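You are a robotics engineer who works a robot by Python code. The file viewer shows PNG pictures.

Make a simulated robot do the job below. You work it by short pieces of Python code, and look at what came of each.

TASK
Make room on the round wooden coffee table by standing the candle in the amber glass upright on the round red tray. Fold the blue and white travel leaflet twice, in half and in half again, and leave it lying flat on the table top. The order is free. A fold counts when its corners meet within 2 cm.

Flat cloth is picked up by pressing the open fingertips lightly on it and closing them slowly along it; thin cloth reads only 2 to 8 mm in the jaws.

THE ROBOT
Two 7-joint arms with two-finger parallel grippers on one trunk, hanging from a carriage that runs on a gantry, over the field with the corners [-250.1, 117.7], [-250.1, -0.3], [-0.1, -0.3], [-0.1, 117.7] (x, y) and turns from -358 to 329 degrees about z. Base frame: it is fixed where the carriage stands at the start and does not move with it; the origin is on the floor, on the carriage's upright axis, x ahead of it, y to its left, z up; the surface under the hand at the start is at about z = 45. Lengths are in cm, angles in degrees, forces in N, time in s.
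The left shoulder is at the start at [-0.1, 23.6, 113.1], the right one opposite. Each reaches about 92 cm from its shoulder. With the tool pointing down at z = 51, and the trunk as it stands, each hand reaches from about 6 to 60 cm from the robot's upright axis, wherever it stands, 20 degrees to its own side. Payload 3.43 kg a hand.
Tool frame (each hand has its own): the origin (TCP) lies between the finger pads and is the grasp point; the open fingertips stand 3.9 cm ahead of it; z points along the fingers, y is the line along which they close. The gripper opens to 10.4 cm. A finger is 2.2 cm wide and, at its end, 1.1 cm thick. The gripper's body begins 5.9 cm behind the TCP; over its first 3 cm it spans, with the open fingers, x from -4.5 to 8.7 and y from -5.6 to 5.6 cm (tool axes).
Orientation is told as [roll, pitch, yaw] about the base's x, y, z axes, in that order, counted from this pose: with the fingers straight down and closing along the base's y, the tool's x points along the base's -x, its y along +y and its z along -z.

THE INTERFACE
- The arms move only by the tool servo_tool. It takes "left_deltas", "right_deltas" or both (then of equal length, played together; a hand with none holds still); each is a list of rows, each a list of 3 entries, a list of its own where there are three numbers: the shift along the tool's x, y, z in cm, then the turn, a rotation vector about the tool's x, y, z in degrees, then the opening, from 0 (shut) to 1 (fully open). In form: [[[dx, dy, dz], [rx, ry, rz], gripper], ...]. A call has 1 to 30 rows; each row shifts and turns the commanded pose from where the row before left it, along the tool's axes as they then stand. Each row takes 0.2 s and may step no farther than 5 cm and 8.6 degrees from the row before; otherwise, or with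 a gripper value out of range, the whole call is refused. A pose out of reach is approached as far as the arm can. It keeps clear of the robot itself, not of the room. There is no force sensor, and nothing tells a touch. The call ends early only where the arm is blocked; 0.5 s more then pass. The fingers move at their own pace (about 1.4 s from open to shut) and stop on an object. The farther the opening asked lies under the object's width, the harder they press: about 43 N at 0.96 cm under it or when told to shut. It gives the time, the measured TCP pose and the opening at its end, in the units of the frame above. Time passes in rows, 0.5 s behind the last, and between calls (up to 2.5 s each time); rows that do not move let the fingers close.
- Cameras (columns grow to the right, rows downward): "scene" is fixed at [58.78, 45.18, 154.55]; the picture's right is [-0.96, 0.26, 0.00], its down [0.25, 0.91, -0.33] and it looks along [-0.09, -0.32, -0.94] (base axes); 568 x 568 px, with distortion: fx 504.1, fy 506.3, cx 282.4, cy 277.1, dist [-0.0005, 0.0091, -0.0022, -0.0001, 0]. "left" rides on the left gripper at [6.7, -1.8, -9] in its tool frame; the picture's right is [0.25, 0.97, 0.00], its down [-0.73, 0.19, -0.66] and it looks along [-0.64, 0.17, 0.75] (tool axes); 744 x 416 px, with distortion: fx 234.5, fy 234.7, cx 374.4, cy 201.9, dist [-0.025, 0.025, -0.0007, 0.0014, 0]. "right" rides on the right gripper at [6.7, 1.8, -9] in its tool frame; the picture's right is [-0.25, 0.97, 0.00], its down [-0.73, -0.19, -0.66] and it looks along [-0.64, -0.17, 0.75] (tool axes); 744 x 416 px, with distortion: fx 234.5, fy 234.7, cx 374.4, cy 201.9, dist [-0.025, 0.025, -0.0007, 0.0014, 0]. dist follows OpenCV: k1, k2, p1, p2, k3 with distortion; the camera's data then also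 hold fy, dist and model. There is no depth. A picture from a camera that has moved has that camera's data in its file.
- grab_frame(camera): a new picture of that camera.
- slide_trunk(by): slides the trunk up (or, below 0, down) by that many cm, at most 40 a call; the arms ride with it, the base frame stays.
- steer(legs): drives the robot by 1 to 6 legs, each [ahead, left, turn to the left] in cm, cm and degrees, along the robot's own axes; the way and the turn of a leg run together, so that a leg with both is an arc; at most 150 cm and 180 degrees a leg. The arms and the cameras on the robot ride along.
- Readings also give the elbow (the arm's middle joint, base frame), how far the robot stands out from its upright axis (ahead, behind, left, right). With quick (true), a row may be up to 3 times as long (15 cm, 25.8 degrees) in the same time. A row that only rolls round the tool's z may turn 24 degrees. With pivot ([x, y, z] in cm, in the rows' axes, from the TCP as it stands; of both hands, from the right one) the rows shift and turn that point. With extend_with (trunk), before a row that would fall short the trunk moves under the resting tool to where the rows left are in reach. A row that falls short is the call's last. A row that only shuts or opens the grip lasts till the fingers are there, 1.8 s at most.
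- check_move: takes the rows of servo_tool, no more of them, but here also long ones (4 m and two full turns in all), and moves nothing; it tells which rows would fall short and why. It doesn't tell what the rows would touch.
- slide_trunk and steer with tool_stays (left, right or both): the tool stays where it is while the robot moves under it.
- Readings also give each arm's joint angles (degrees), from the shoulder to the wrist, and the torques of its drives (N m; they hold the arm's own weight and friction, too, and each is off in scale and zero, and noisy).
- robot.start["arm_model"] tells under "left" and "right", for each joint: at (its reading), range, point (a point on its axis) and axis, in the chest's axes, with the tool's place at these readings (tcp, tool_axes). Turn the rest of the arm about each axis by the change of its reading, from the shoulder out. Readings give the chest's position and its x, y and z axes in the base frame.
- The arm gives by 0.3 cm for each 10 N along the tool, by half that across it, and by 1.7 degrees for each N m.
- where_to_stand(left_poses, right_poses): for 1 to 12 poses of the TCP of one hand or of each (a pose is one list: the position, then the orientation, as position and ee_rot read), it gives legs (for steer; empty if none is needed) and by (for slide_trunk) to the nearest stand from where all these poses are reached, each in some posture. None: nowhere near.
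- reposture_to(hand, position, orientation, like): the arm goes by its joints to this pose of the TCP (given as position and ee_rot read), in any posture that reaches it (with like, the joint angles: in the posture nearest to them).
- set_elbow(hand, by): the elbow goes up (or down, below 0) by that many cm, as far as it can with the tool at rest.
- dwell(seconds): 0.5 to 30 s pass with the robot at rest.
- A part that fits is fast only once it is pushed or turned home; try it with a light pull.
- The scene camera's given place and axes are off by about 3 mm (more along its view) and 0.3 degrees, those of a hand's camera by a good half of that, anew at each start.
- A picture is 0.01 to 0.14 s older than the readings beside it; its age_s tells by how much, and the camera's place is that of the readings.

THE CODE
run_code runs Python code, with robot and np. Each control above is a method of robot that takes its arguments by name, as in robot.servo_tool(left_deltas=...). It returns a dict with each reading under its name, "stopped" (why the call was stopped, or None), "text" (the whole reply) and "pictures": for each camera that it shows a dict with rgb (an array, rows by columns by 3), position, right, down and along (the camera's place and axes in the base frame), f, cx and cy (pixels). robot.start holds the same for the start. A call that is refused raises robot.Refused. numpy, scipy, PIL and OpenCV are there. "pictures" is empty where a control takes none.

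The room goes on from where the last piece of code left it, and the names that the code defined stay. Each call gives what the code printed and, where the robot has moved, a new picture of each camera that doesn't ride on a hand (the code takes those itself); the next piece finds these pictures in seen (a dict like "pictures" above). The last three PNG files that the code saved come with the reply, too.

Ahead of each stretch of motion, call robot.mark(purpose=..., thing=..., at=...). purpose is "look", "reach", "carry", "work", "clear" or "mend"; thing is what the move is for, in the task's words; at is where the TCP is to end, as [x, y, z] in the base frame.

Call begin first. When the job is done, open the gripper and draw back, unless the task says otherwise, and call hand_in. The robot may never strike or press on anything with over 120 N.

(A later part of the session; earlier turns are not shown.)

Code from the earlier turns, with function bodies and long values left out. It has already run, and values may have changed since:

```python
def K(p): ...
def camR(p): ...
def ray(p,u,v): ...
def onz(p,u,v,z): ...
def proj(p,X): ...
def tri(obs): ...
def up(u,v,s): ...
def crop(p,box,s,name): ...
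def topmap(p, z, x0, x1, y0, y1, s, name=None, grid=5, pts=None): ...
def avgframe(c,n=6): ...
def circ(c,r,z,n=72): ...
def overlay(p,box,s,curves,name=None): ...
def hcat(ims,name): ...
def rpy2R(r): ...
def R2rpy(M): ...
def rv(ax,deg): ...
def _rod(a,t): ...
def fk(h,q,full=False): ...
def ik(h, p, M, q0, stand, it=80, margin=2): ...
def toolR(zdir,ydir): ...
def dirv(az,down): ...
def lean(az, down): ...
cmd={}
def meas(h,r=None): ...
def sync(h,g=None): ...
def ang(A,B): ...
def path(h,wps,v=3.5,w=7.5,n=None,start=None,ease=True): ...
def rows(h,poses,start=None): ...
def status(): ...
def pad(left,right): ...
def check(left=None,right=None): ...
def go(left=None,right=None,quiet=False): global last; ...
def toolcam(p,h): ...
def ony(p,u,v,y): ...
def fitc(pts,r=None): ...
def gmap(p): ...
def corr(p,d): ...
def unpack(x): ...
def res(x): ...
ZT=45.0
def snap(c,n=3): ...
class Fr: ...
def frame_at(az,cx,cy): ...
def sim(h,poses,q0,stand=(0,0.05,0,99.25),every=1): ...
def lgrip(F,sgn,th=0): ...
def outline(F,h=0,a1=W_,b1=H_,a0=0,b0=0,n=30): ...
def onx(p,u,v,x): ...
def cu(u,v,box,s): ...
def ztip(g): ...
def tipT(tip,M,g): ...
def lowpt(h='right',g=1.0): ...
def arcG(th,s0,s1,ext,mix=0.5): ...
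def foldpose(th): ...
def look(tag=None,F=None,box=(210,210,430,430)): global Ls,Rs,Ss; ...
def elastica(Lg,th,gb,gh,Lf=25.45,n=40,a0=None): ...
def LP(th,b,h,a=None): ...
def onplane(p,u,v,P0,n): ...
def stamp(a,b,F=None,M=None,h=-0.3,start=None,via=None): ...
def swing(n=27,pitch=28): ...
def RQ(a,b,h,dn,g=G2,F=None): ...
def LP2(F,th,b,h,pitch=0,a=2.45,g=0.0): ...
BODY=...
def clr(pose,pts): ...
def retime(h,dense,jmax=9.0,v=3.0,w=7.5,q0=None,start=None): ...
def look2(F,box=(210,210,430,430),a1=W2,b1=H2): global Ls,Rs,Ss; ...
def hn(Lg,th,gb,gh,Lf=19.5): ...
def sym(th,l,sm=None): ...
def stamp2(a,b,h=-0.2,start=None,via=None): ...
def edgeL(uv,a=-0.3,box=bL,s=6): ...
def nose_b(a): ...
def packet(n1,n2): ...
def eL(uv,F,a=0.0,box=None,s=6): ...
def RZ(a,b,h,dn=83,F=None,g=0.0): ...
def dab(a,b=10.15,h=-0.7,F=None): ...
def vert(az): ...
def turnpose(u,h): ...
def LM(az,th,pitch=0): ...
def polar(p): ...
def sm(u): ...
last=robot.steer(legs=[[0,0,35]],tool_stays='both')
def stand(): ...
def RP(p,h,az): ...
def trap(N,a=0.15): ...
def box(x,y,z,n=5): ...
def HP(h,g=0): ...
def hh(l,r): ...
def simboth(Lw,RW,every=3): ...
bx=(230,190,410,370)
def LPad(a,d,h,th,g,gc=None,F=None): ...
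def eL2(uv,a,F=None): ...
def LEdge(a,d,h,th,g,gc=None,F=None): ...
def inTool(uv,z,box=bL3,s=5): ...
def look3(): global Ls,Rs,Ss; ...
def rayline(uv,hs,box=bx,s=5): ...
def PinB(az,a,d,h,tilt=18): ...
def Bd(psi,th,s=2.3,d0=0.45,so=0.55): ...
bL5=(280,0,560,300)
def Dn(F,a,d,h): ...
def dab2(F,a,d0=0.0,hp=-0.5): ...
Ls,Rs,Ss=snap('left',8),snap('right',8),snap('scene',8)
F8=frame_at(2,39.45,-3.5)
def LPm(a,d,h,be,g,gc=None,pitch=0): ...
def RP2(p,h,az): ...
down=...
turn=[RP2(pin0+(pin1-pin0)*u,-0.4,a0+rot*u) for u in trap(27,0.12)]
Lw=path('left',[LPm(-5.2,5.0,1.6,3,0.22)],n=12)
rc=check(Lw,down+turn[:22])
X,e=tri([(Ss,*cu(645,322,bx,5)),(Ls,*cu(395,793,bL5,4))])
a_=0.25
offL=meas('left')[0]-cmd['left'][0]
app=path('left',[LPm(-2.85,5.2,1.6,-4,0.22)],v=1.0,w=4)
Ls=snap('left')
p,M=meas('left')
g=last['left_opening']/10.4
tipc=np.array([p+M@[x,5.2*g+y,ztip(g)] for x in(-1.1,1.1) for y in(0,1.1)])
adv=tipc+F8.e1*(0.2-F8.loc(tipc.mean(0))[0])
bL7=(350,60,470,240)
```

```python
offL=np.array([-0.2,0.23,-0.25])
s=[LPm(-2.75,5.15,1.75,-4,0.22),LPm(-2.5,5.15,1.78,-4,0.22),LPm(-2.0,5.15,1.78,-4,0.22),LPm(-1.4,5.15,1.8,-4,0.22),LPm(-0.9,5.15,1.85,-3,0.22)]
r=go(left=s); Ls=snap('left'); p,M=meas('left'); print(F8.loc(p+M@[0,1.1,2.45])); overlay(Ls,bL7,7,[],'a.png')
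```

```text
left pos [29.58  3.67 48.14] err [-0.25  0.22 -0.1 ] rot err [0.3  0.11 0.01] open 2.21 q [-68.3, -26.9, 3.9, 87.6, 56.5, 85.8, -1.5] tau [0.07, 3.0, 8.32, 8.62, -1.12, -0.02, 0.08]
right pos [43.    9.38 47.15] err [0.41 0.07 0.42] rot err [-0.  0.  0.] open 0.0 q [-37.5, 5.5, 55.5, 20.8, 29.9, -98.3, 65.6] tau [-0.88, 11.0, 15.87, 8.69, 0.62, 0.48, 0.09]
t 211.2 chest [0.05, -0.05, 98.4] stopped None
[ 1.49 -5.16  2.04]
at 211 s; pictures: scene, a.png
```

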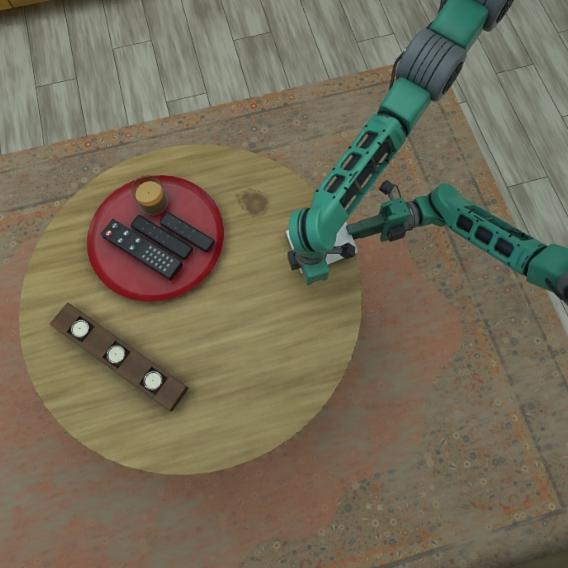

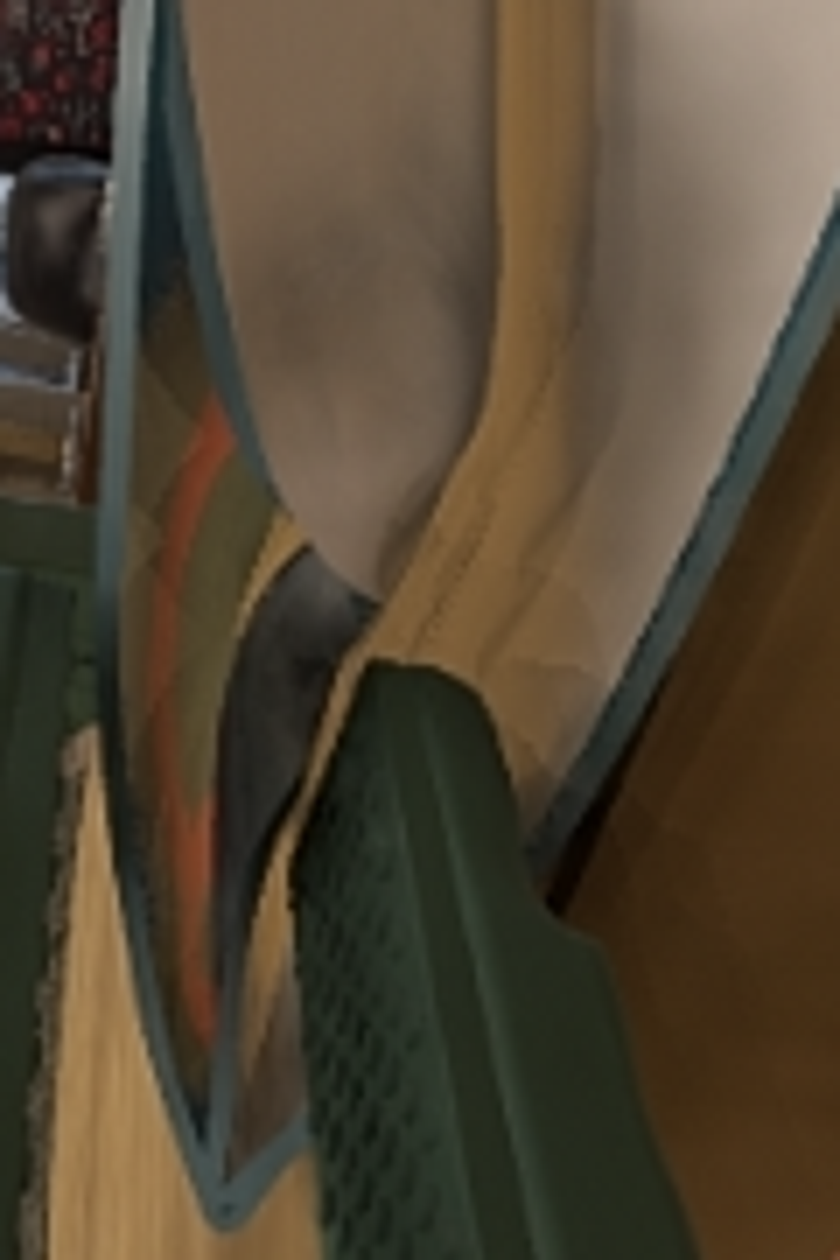

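```python
s=[LPm(-1.3,5.15,1.7,-4,0.22),LPm(-1.8,5.15,1.55,-4,0.22),LPm(-2.15,5.15,1.5,-4,0.22)]
robot.mark(purpose='mend',thing='travel leaflet: free the inner leaf from the fingertip',at=[float(v) for v in s[-1][0]])
r=go(left=s); Ls=snap('left'); p,M=meas('left'); print(F8.loc(p+M@[0,1.1,2.45])); overlay(Ls,bL7,7,[],'a.png')
```

```text
left pos [28.35  3.49 47.82] err [-0.24  0.1  -0.07] rot err [ 0.09  0.3  -0.08] open 2.21 q [-71.6, -27.2, 3.9, 87.5, 56.7, 89.5, -3.8] tau [0.01, 2.73, 8.02, 8.58, -1.27, 0.0, 0.06]
right pos [43.    9.38 47.15] err [0.41 0.07 0.42] rot err [-0.1  0.1 -0.1] open 0.0 q [-37.5, 5.5, 55.4, 20.8, 29.9, -98.3, 65.6] tau [-0.49, 10.64, 14.9, 8.28, 0.56, 0.45, 0.03]
t 212.3 chest [0.05, -0.05, 98.4] stopped None
[ 0.25 -5.28  1.71]
at 212 s; pictures: scene, a.png
```

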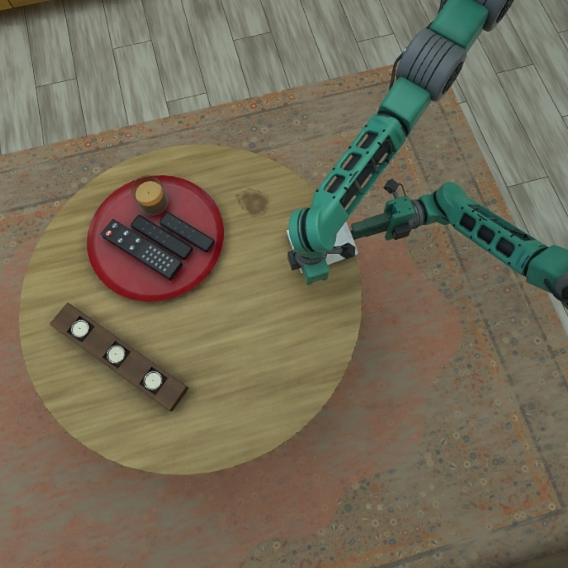

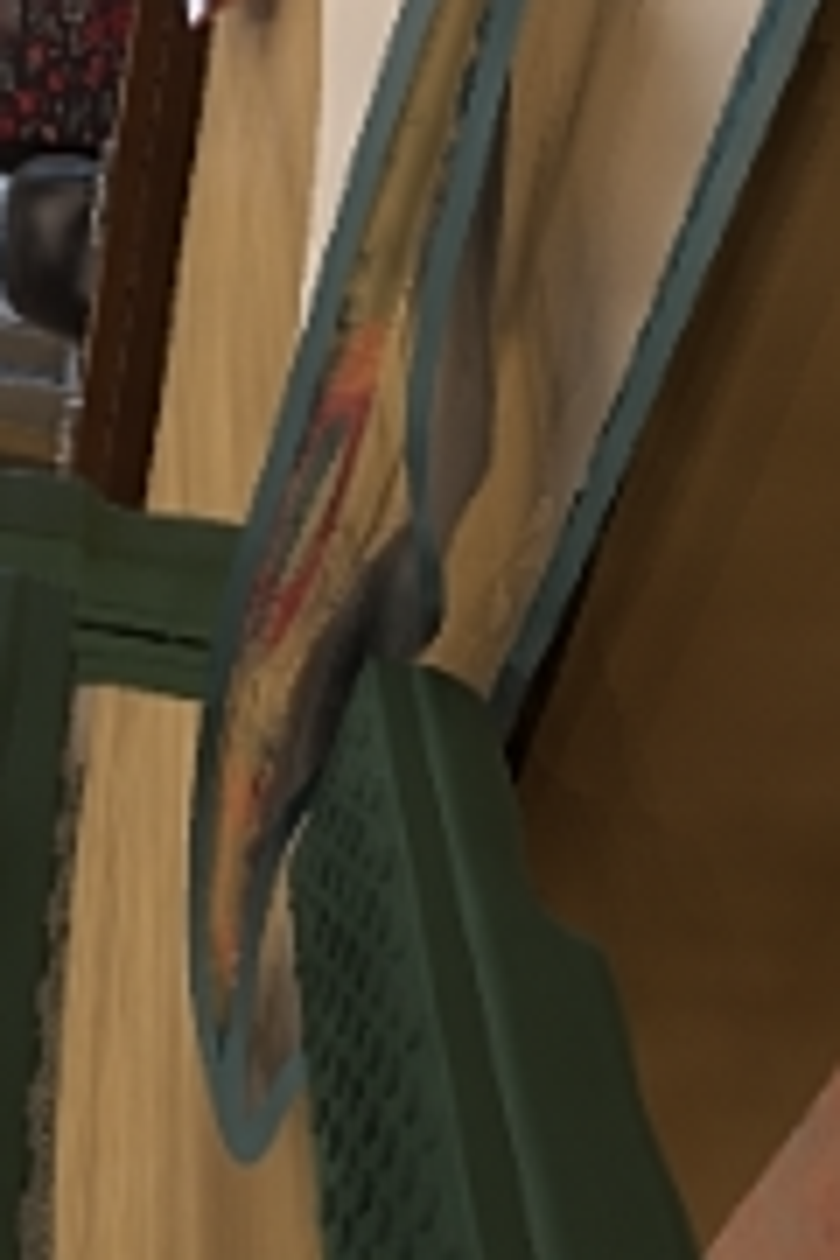

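```python
s=[LPm(-2.6,5.15,1.5,-4,0.22),LPm(-3.0,5.15,1.45,-4,0.22)]
r=go(left=s); Ls=snap('left'); p,M=meas('left'); print(F8.loc(p+M@[0,1.1,2.45])); overlay(Ls,bL7,7,[],'a.png'); overlay(Ls,(280,0,560,300),4,[],'b.png')
```

```text
left pos [27.4   3.61 47.65] err [-0.34  0.25 -0.19] rot err [ 0.09  0.3  -0.08] open 2.21 q [-73.7, -27.5, 3.9, 87.6, 56.6, 91.9, -4.7] tau [-0.15, 3.24, 7.84, 8.4, -1.36, 0.12, -0.04]
right pos [43.    9.39 47.15] err [0.41 0.08 0.42] rot err [-0.1  0.1 -0.1] open 0.0 q [-37.5, 5.5, 55.5, 20.8, 29.9, -98.3, 65.6] tau [-0.9, 10.7, 14.66, 8.06, 0.64, 0.57, 0.01]
t 213.1 chest [0.05, -0.05, 98.39] stopped None
[-0.69 -5.13  1.54]
at 213 s; pictures: scene, a.png, b.png
```

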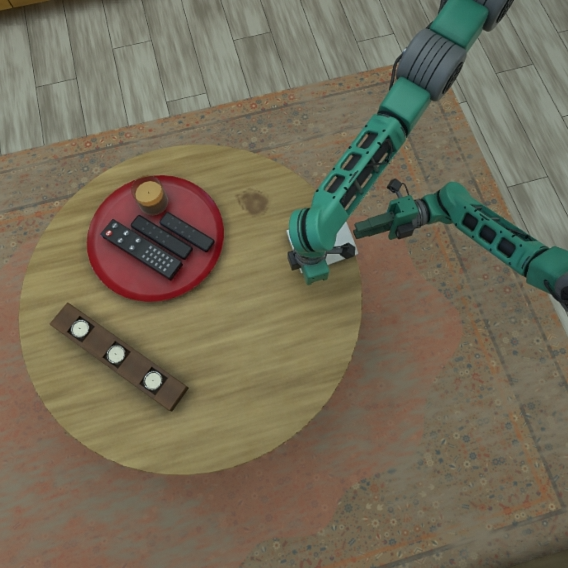

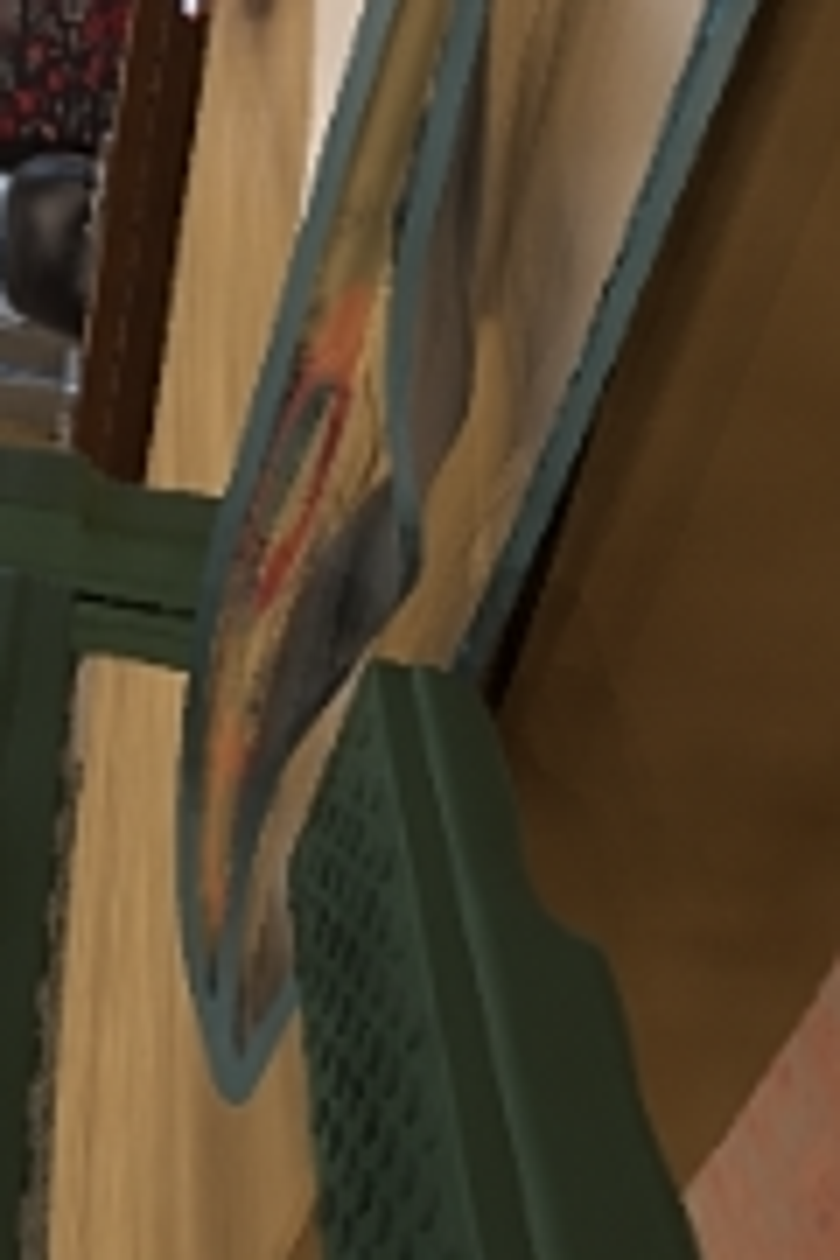

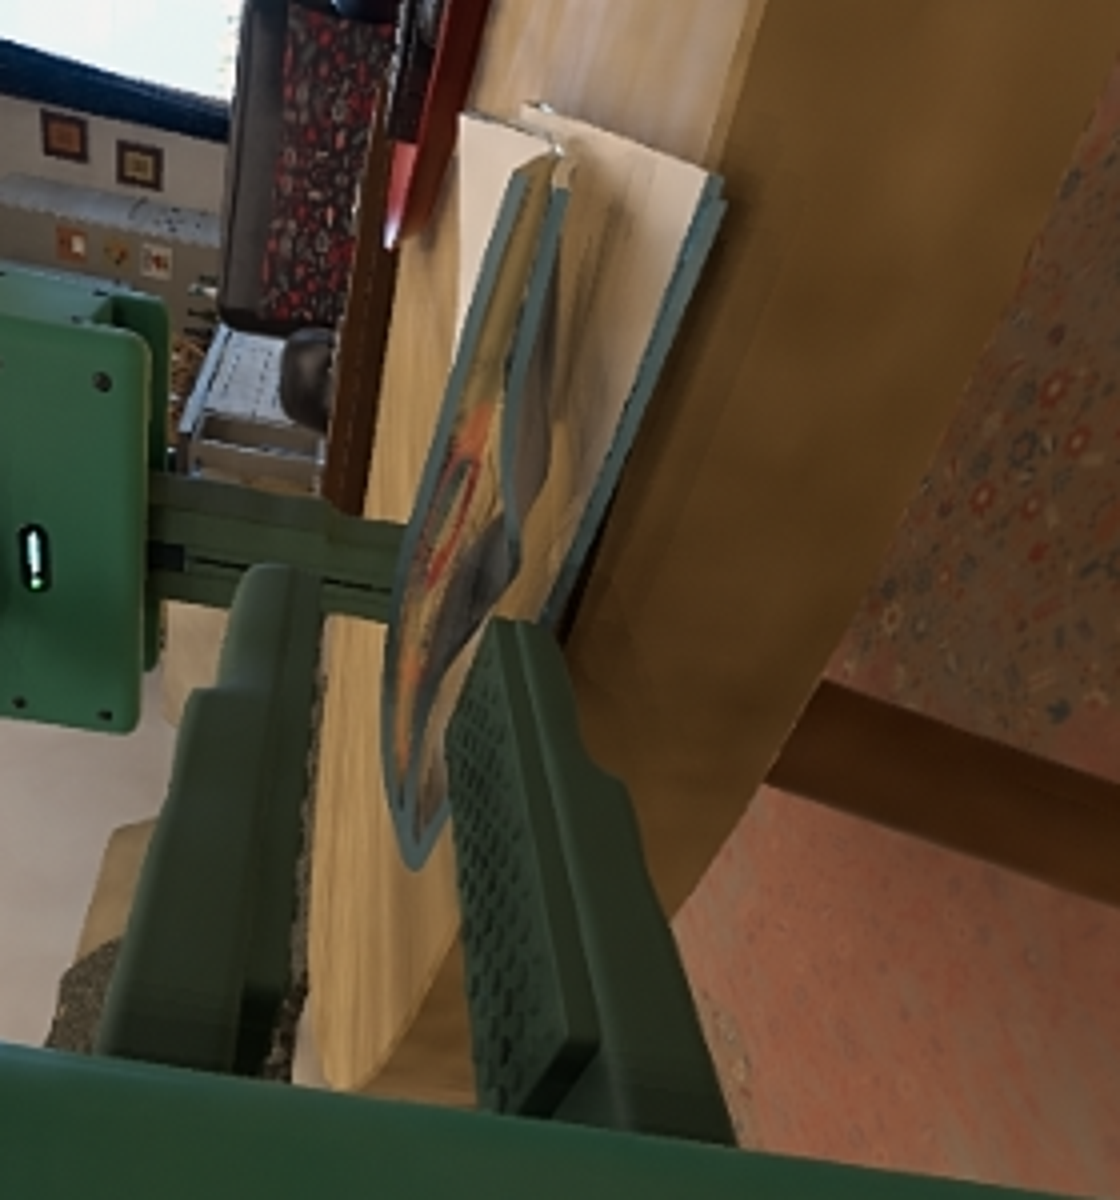

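```python
a_=0.35
for nm,uvs in [('outer flap',[(415,865),(385,740),(400,570),(440,420),(480,280),(520,172)]),('inner flap underside',[(418,830),(425,730),(460,645),(520,570),(512,470),(515,400),(540,290),(568,192)]),('bottom top',[(440,800),(540,620),(600,460),(660,300),(708,178)])]:
    print(nm,[[float(v) for v in eL(uv,F8,a_,bL5,4)[1:].round(2)] for uv in uvs])
for a2 in(2,3,4): print('inner sag',a2,[[float(v) for v in eL(uv,F8,a2,bL5,4)[1:].round(2)] for uv in [(548,470),(553,350),(562,250)]])
```

```text
outer flap [[-0.02, 1.15], [-2.81, 2.24], [-5.9, 2.6], [-8.1, 2.5], [-9.79, 2.4], [-10.93, 2.22]]
inner flap underside [[-0.91, 1.27], [-3.13, 1.63], [-4.82, 1.44], [-6.21, 0.87], [-7.63, 1.39], [-8.52, 1.6], [-9.82, 1.65], [-10.84, 1.63]]
bottom top [[-1.68, 1.04], [-5.47, 0.34], [-7.97, 0.25], [-9.98, 0.18], [-11.25, 0.11]]
inner sag 2 [[-7.14, 0.48], [-8.82, 0.93], [-10.03, 1.18]]
inner sag 3 [[-6.79, 0.23], [-8.59, 0.7], [-9.89, 0.98]]
inner sag 4 [[-6.45, -0.02], [-8.35, 0.48], [-9.74, 0.77]]
at 213 s; pictures: none, as the robot has not moved
```

```python
offL=np.array([-0.25,0.2,-0.15])
s=path('left',[LPm(-2.8,10.1,1.42,0,0.22)],v=1.5)
robot.mark(purpose='mend',thing='travel leaflet: take hold of the top flap at its open leaves',at=[float(v) for v in s[-1][0]])
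r=go(left=s); Ls=snap('left'); p,M=meas('left'); print(F8.loc(p+M@[0,1.1,2.45])); overlay(Ls,(350,90,470,270),7,[],'a.png')
```

```text
left pos [27.8  -1.29 47.63] err [-0.36  0.18 -0.08] rot err [0.2  0.11 0.1 ] open 2.21 q [-75.8, -19.8, 4.1, 81.2, 56.7, 94.4, -3.5] tau [-0.2, 4.47, 9.42, 8.82, -1.2, -0.1, -0.03]
right pos [43.    9.4  47.15] err [0.41 0.09 0.42] rot err [-0.1  0.1 -0.1] open 0.0 q [-37.5, 5.5, 55.4, 20.8, 29.9, -98.3, 65.6] tau [-0.83, 10.99, 15.36, 8.02, 0.49, 0.54, -0.03]
t 214.7 chest [0.05, -0.04, 98.4] stopped None
[ -0.46 -10.11   1.53]
at 215 s; pictures: scene, a.png
```

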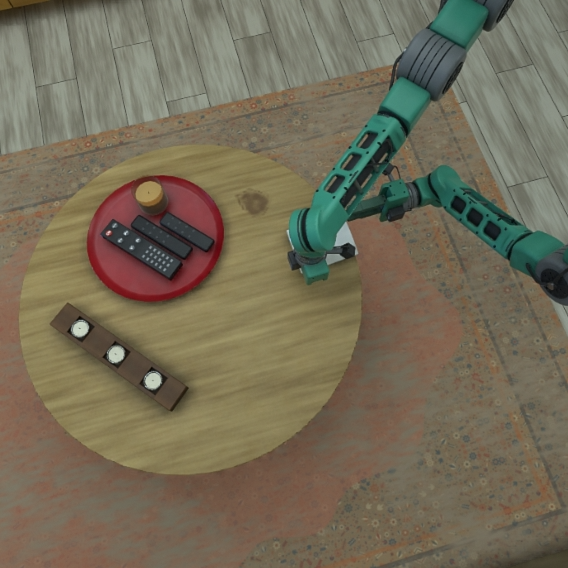

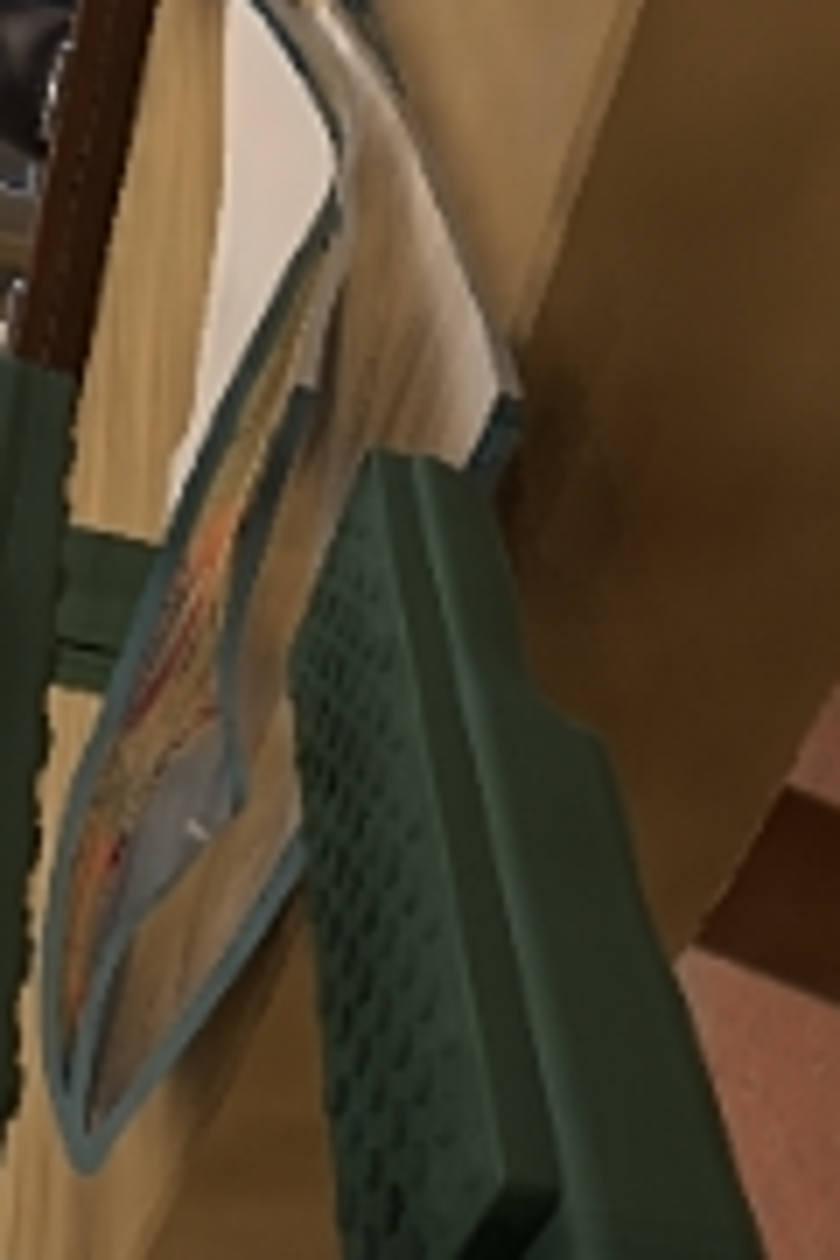

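```python
b8=(350,90,470,270)
for a_ in(0.3,0.7):
    print(a_,'inner underside',[[float(v) for v in eL(uv,F8,a_,b8,7)[1:].round(2)] for uv in [(314,392),(265,560),(243,680),(245,800)]],'bottom top',[[float(v) for v in eL(uv,F8,a_,b8,7)[1:].round(2)] for uv in [(497,397),(470,460),(295,825)]])
print('tip',[F8.loc(onplane(Ls,*cu(*uv,b8,7),F8.P(-0.6,0),F8.e1)) for uv in[(373,452),(291,655),(430,457),(490,490)]])
```

```text
0.3 inner underside [[-11.05, 1.67], [-9.37, 1.6], [-8.03, 1.42], [-6.58, 0.98]] bottom top [[-11.39, 0.19], [-10.77, 0.19], [-6.38, 0.39]]
0.7 inner underside [[-10.86, 1.58], [-9.13, 1.5], [-7.74, 1.32], [-6.24, 0.87]] bottom top [[-11.2, 0.05], [-10.57, 0.05], [-6.04, 0.26]]
tip [array([ -0.6 , -11.11,   1.26]), array([-0.6 , -9.05,  1.3 ]), array([ -0.6 , -11.18,   0.81]), array([ -0.6 , -11.01,   0.24])]
at 215 s; pictures: none, as the robot has not moved
```

```python
p,M,g=cmd['left']; s=[[p+F8.e1*x,M,g] for x in(0.3,0.75,1.2,1.6)]
r=go(left=s); Ls=snap('left'); p,M=meas('left'); print(F8.loc(p+M@[0,1.1,2.45])); overlay(Ls,b8,7,[],'a.png')
```

```text
left pos [29.47 -1.17 47.59] err [-0.29  0.24 -0.12] rot err [0.2  0.11 0.1 ] open 2.21 q [-72.4, -19.2, 4.1, 80.6, 56.8, 90.4, -1.6] tau [-0.86, 4.91, 8.98, 9.0, -1.2, 0.05, -0.03]
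right pos [43.    9.4  47.15] err [0.41 0.09 0.42] rot err [-0.1  0.1 -0.1] open 0.0 q [-37.5, 5.5, 55.5, 20.8, 29.9, -98.3, 65.6] tau [-0.62, 10.59, 15.6, 8.24, 0.49, 0.52, 0.01]
t 215.9 chest [0.05, -0.05, 98.4] stopped None
[  1.21 -10.05   1.49]
at 216 s; pictures: scene, a.png
```

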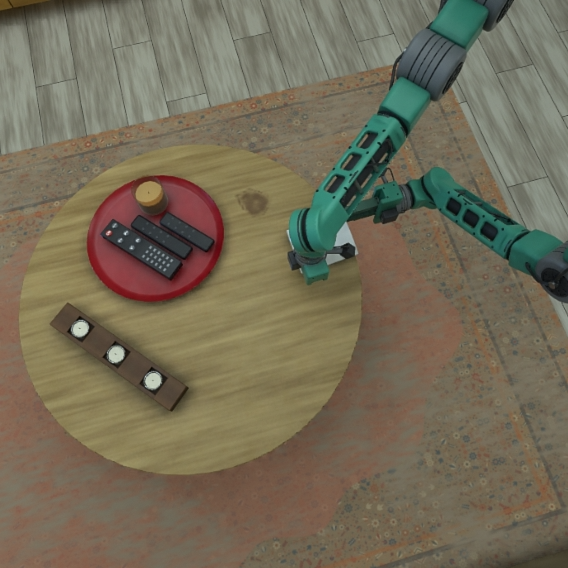

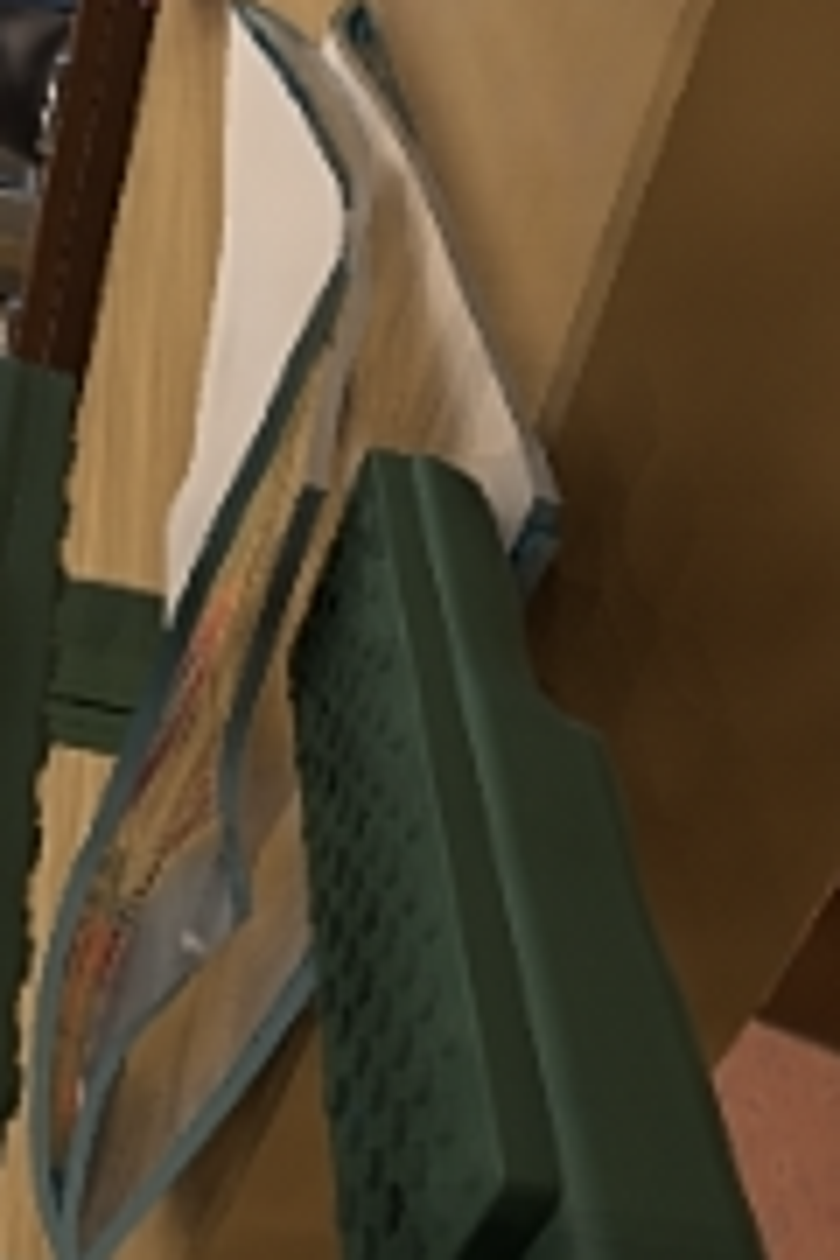

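```python
offL=np.array([-0.3,0.22,-0.1])
s=path('left',[LPm(-0.3,10.05,1.55,0,0.22),LPm(0.6,10.0,2.05,3,0.22),LPm(1.8,9.4,2.8,8,0.22),LPm(3.0,7.9,2.9,12,0.22),LPm(3.6,6.2,2.55,12,0.22)],v=1.0,w=4)
H=[hh(x,cmd['right']) for x in s]; print(H,[clr(x,BODY) for x in s])
if min(H)>1.0:
    robot.mark(purpose='mend',thing='travel leaflet: take hold of the top flap at the dent',at=[float(v) for v in s[-1][0]])
    r=go(left=s); look3(); overlay(Ls,(280,0,560,300),4,[],'a.png')
```

```text
[4.6, 4.3, 3.8, 3.3, 2.8, 2.0, 1.4, 1.3, 1.4, 1.4] [6.9, 6.2, 5.4, 4.7, 4.0, 3.4, 2.9, 2.5, 2.2, 2.2]
left pos [34.35  3.02 48.56] err [-0.11  0.15 -0.21] rot err [0.09 0.3  0.04] open 2.21 q [-58.8, -23.3, 4.3, 85.5, 56.9, 74.8, 17.1] tau [0.32, 4.74, 8.55, 8.6, -1.19, 0.12, 0.07]
right pos [42.99  9.4  47.15] err [0.4  0.09 0.42] rot err [-0.19 -0.31 -0.  ] open 0.0 q [-37.6, 5.2, 55.6, 21.0, 29.7, -98.1, 65.6] tau [-0.69, 10.56, 15.69, 8.1, 0.62, 0.55, -0.01]
t 218.3 chest [0.05, -0.06, 98.4] stopped None
at 218 s; pictures: scene, b.png, c.png, a.png
```

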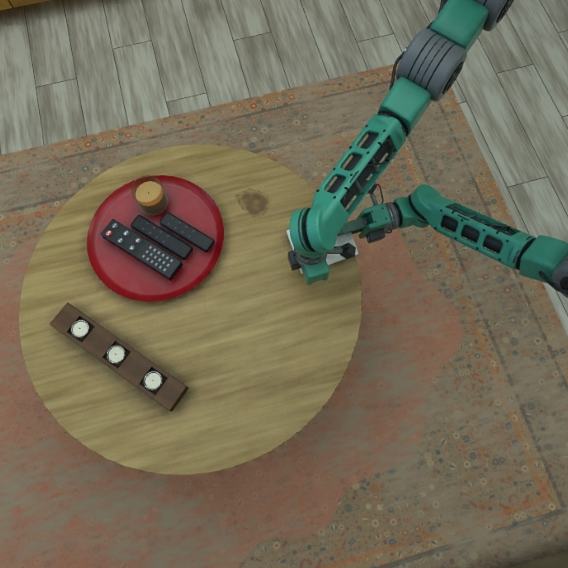

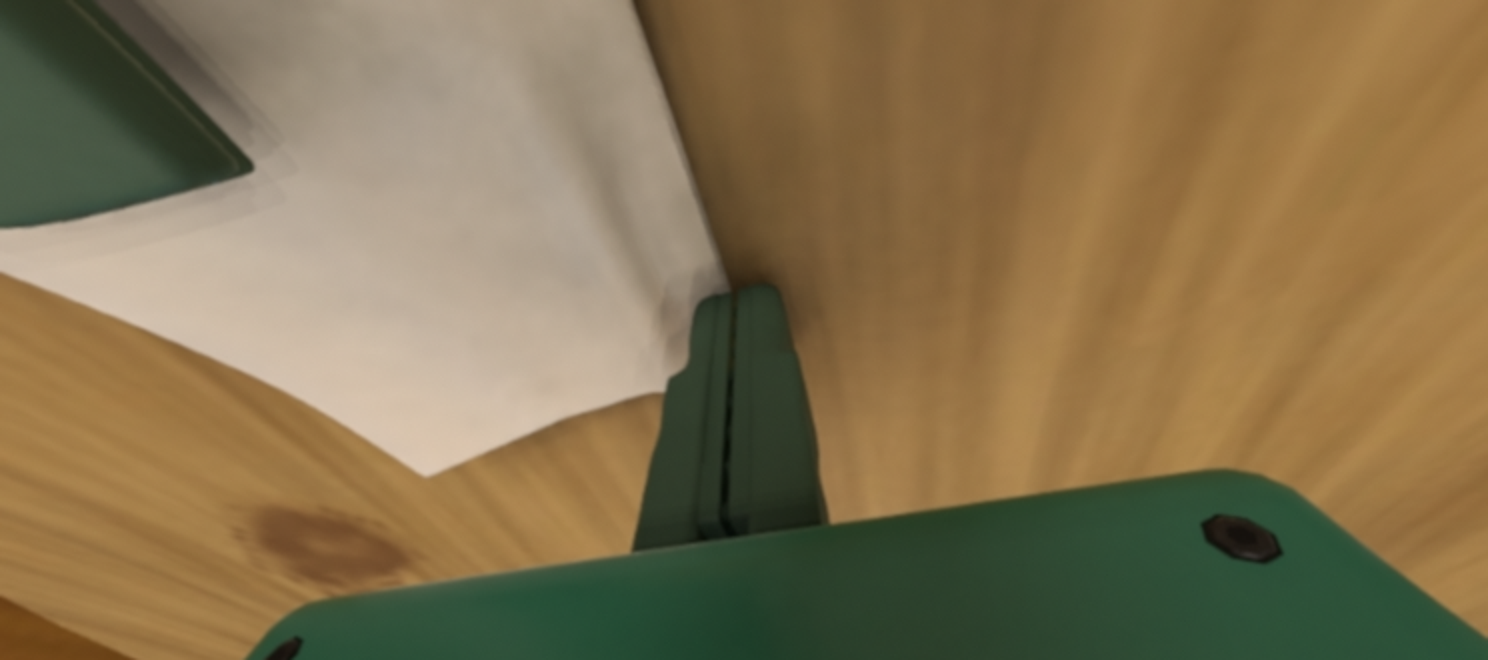

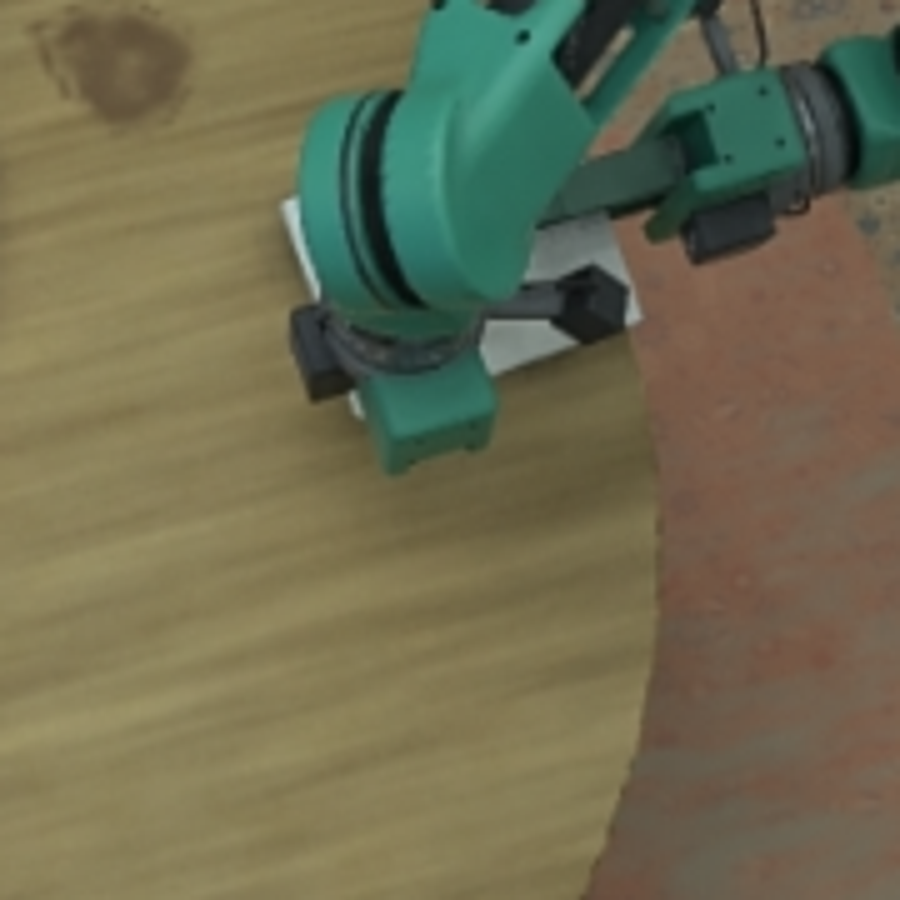

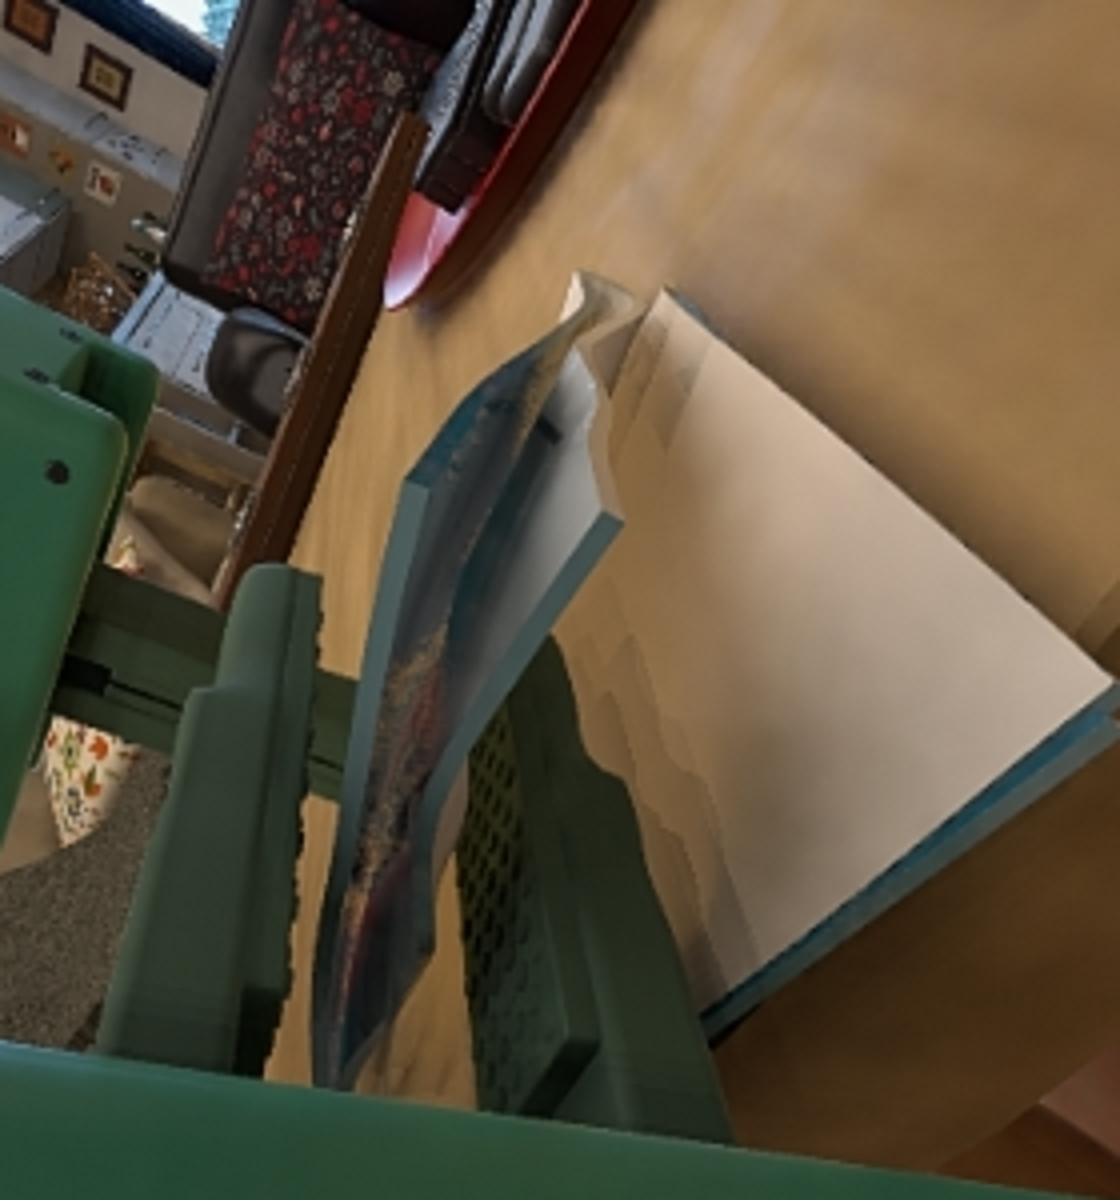

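```python
offL=np.array([-0.25,0.2,-0.13])
p,M,g=cmd['left']; p1=p+0.5*M[:,1]
sq_=[[p+0.2*M[:,1],M,0.14],[p1,M,0.06],[p1,M,0.0],[p1,M,0.14]]
sl=path('left',[LPm(4.1,4.9,2.3,10,0.14),LPm(4.4,3.9,1.95,8,0.14)],v=0.9,start=sq_[-1])
H=[hh(x,cmd['right']) for x in sq_+sl]; print(H,[clr(x,BODY) for x in sl])
if min(H)>1.0:
    robot.mark(purpose='mend',thing='travel leaflet: flatten the dent, take hold next to the fold',at=[float(v) for v in sl[-1][0]])
    r=go(left=sq_+sl); look3(); overlay(Ls,(280,0,560,300),4,[],'a.png')
```

```text
[2.0, 2.7, 3.0, 2.3, 2.2, 2.2, 2.3, 2.6, 2.8] [2.0, 1.8, 1.7, 1.5, 1.4]
left pos [34.93  5.33 47.64] err [-0.2   0.25 -0.16] rot err [ 0.1  -0.1   0.01] open 1.49 q [-54.8, -24.5, 3.7, 85.2, 54.5, 71.1, 18.0] tau [-0.56, 4.03, 8.2, 8.69, -1.0, 0.39, -0.02]
right pos [42.99  9.41 47.15] err [0.4  0.1  0.42] rot err [-0.29 -0.31 -0.2 ] open 0.0 q [-37.6, 5.3, 55.6, 21.0, 29.7, -98.1, 65.6] tau [-1.2, 10.8, 15.38, 8.55, 0.61, 0.56, 0.04]
t 221.9 chest [0.05, -0.05, 98.4] stopped None
at 222 s; pictures: scene, b.png, c.png, a.png
```

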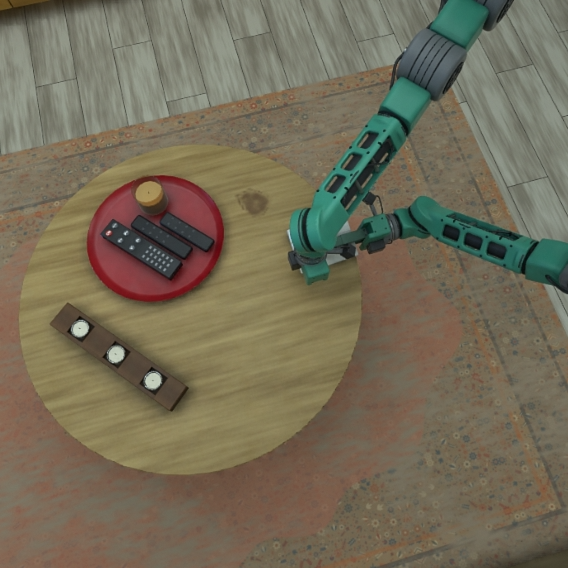

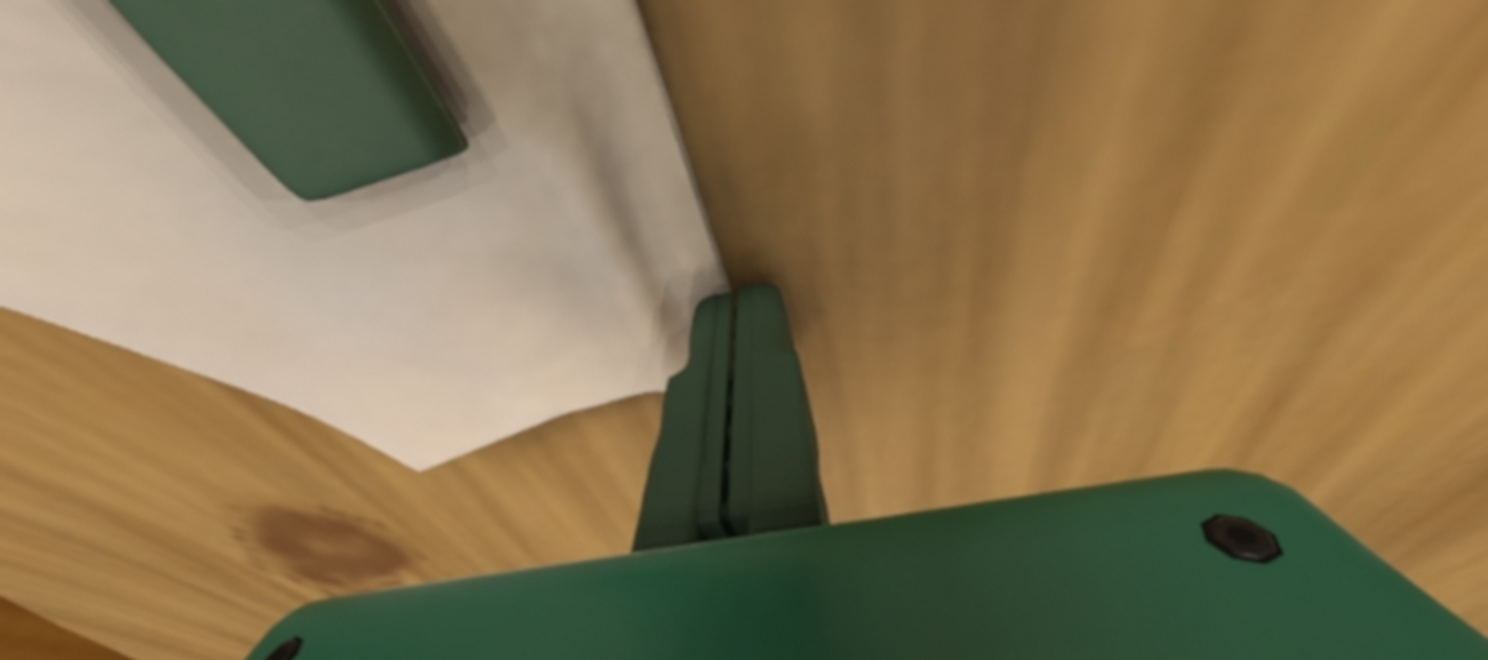

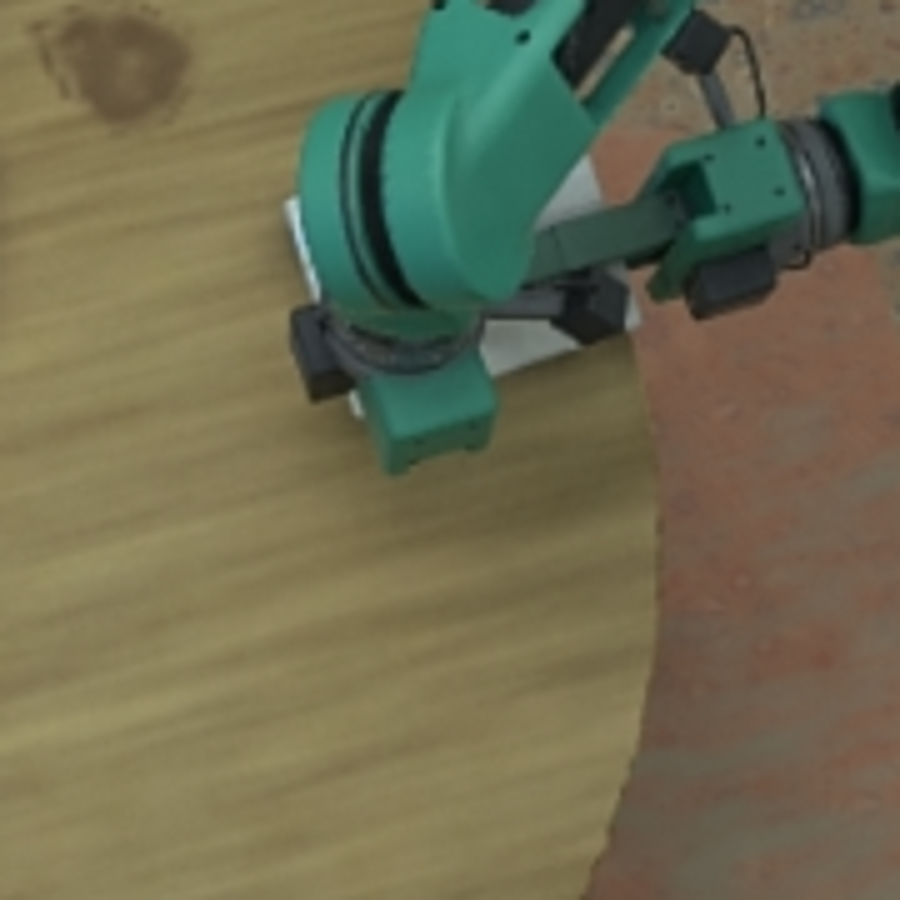

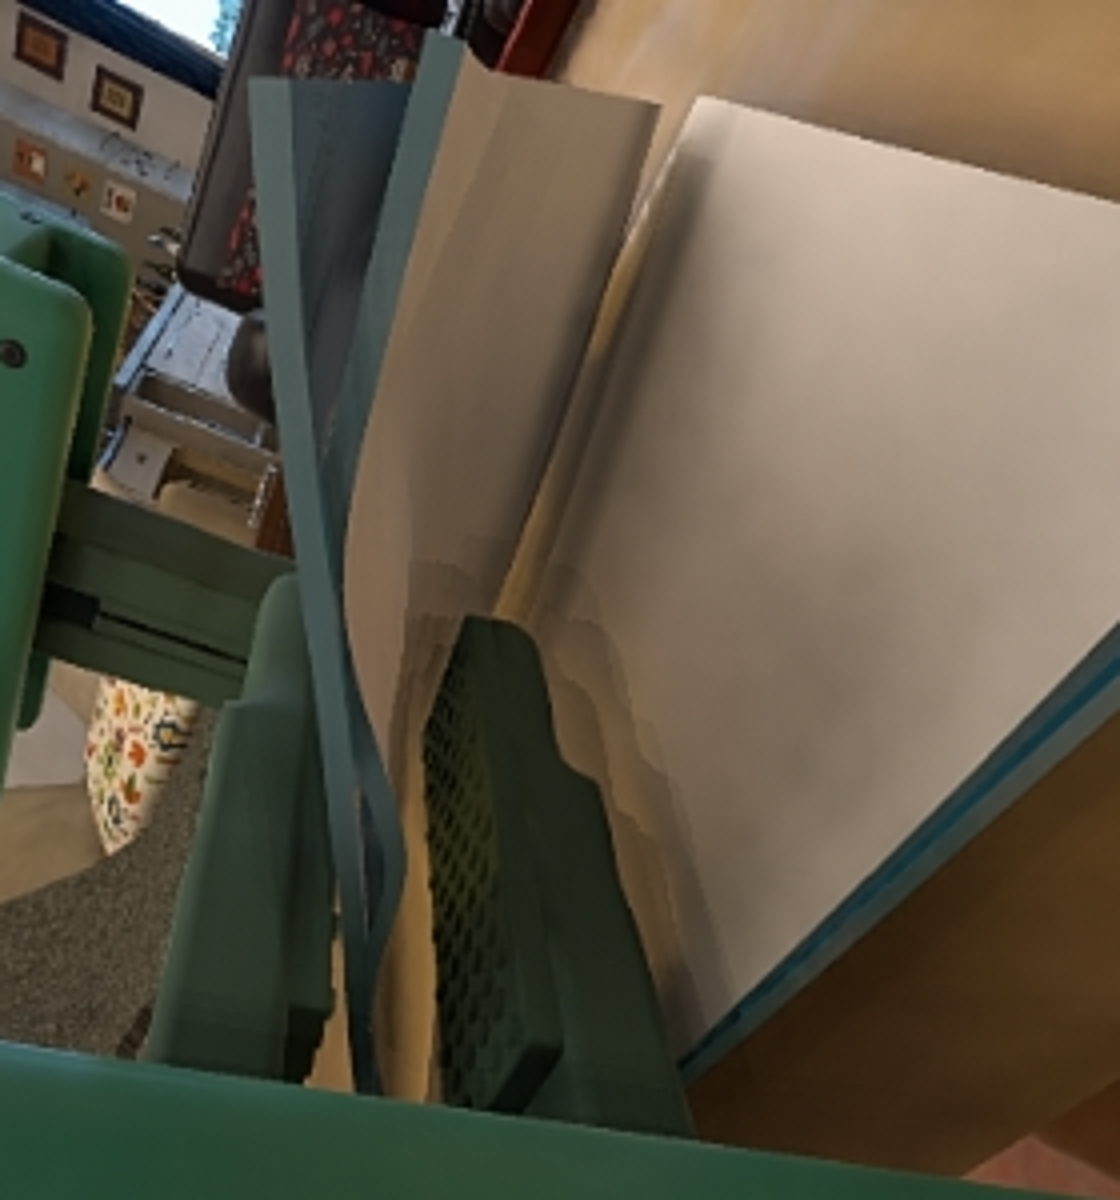

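```python
p,M=meas('left'); print('tcp',F8.loc(p))
for z in(-4.1,-3.8):
    print(z,[inTool(uv,z,bL5,4)[:2].round(2) for uv in [(270,78),(310,560),(345,850),(365,1090),(445,35),(400,860)]])
for h in(0.8,1.3,1.8):
    X=onz(Ss,*cu(638,322,bx,5),ZT+h); print('apex end',F8.loc(X),M.T@(X-p))
X=onz(Rs,*up(637,3,2),ZT+.7); print('apex mid',F8.loc(X),M.T@(X-p))
print('edge pts scene',F8.loc(onz(Ss,*cu(588,160,bx,5),ZT+4.0)),F8.loc(onz(Ss,*cu(606,203,bx,5),ZT+3.5)))
```

```text
tcp [ 4.45 -3.75  2.64]
-4.1 [array([ 6.58, -2.27]), array([ 4.4 , -1.63]), array([ 2.14, -0.89]), array([-1.02,  0.05]), array([ 6.91, -1.57]), array([ 2.14, -0.46])]
-3.8 [array([ 6.56, -2.29]), array([ 4.25, -1.62]), array([ 1.86, -0.83]), array([-1.49,  0.16]), array([ 6.91, -1.55]), array([ 1.86, -0.37])]
apex end [ 0.37 -0.37  0.8 ] [-3.6   1.35 -4.08]
apex end [ 0.51 -0.2   1.3 ] [-3.7   0.83 -3.95]
apex end [ 0.64 -0.04  1.8 ] [-3.79  0.32 -3.81]
apex mid [ 5.72 -0.08  0.7 ] [-3.9   1.42  1.26]
edge pts scene [ 0.66 -7.51  4.  ] [ 0.47 -5.43  3.5 ]
at 222 s; pictures: none, as the robot has not moved
```

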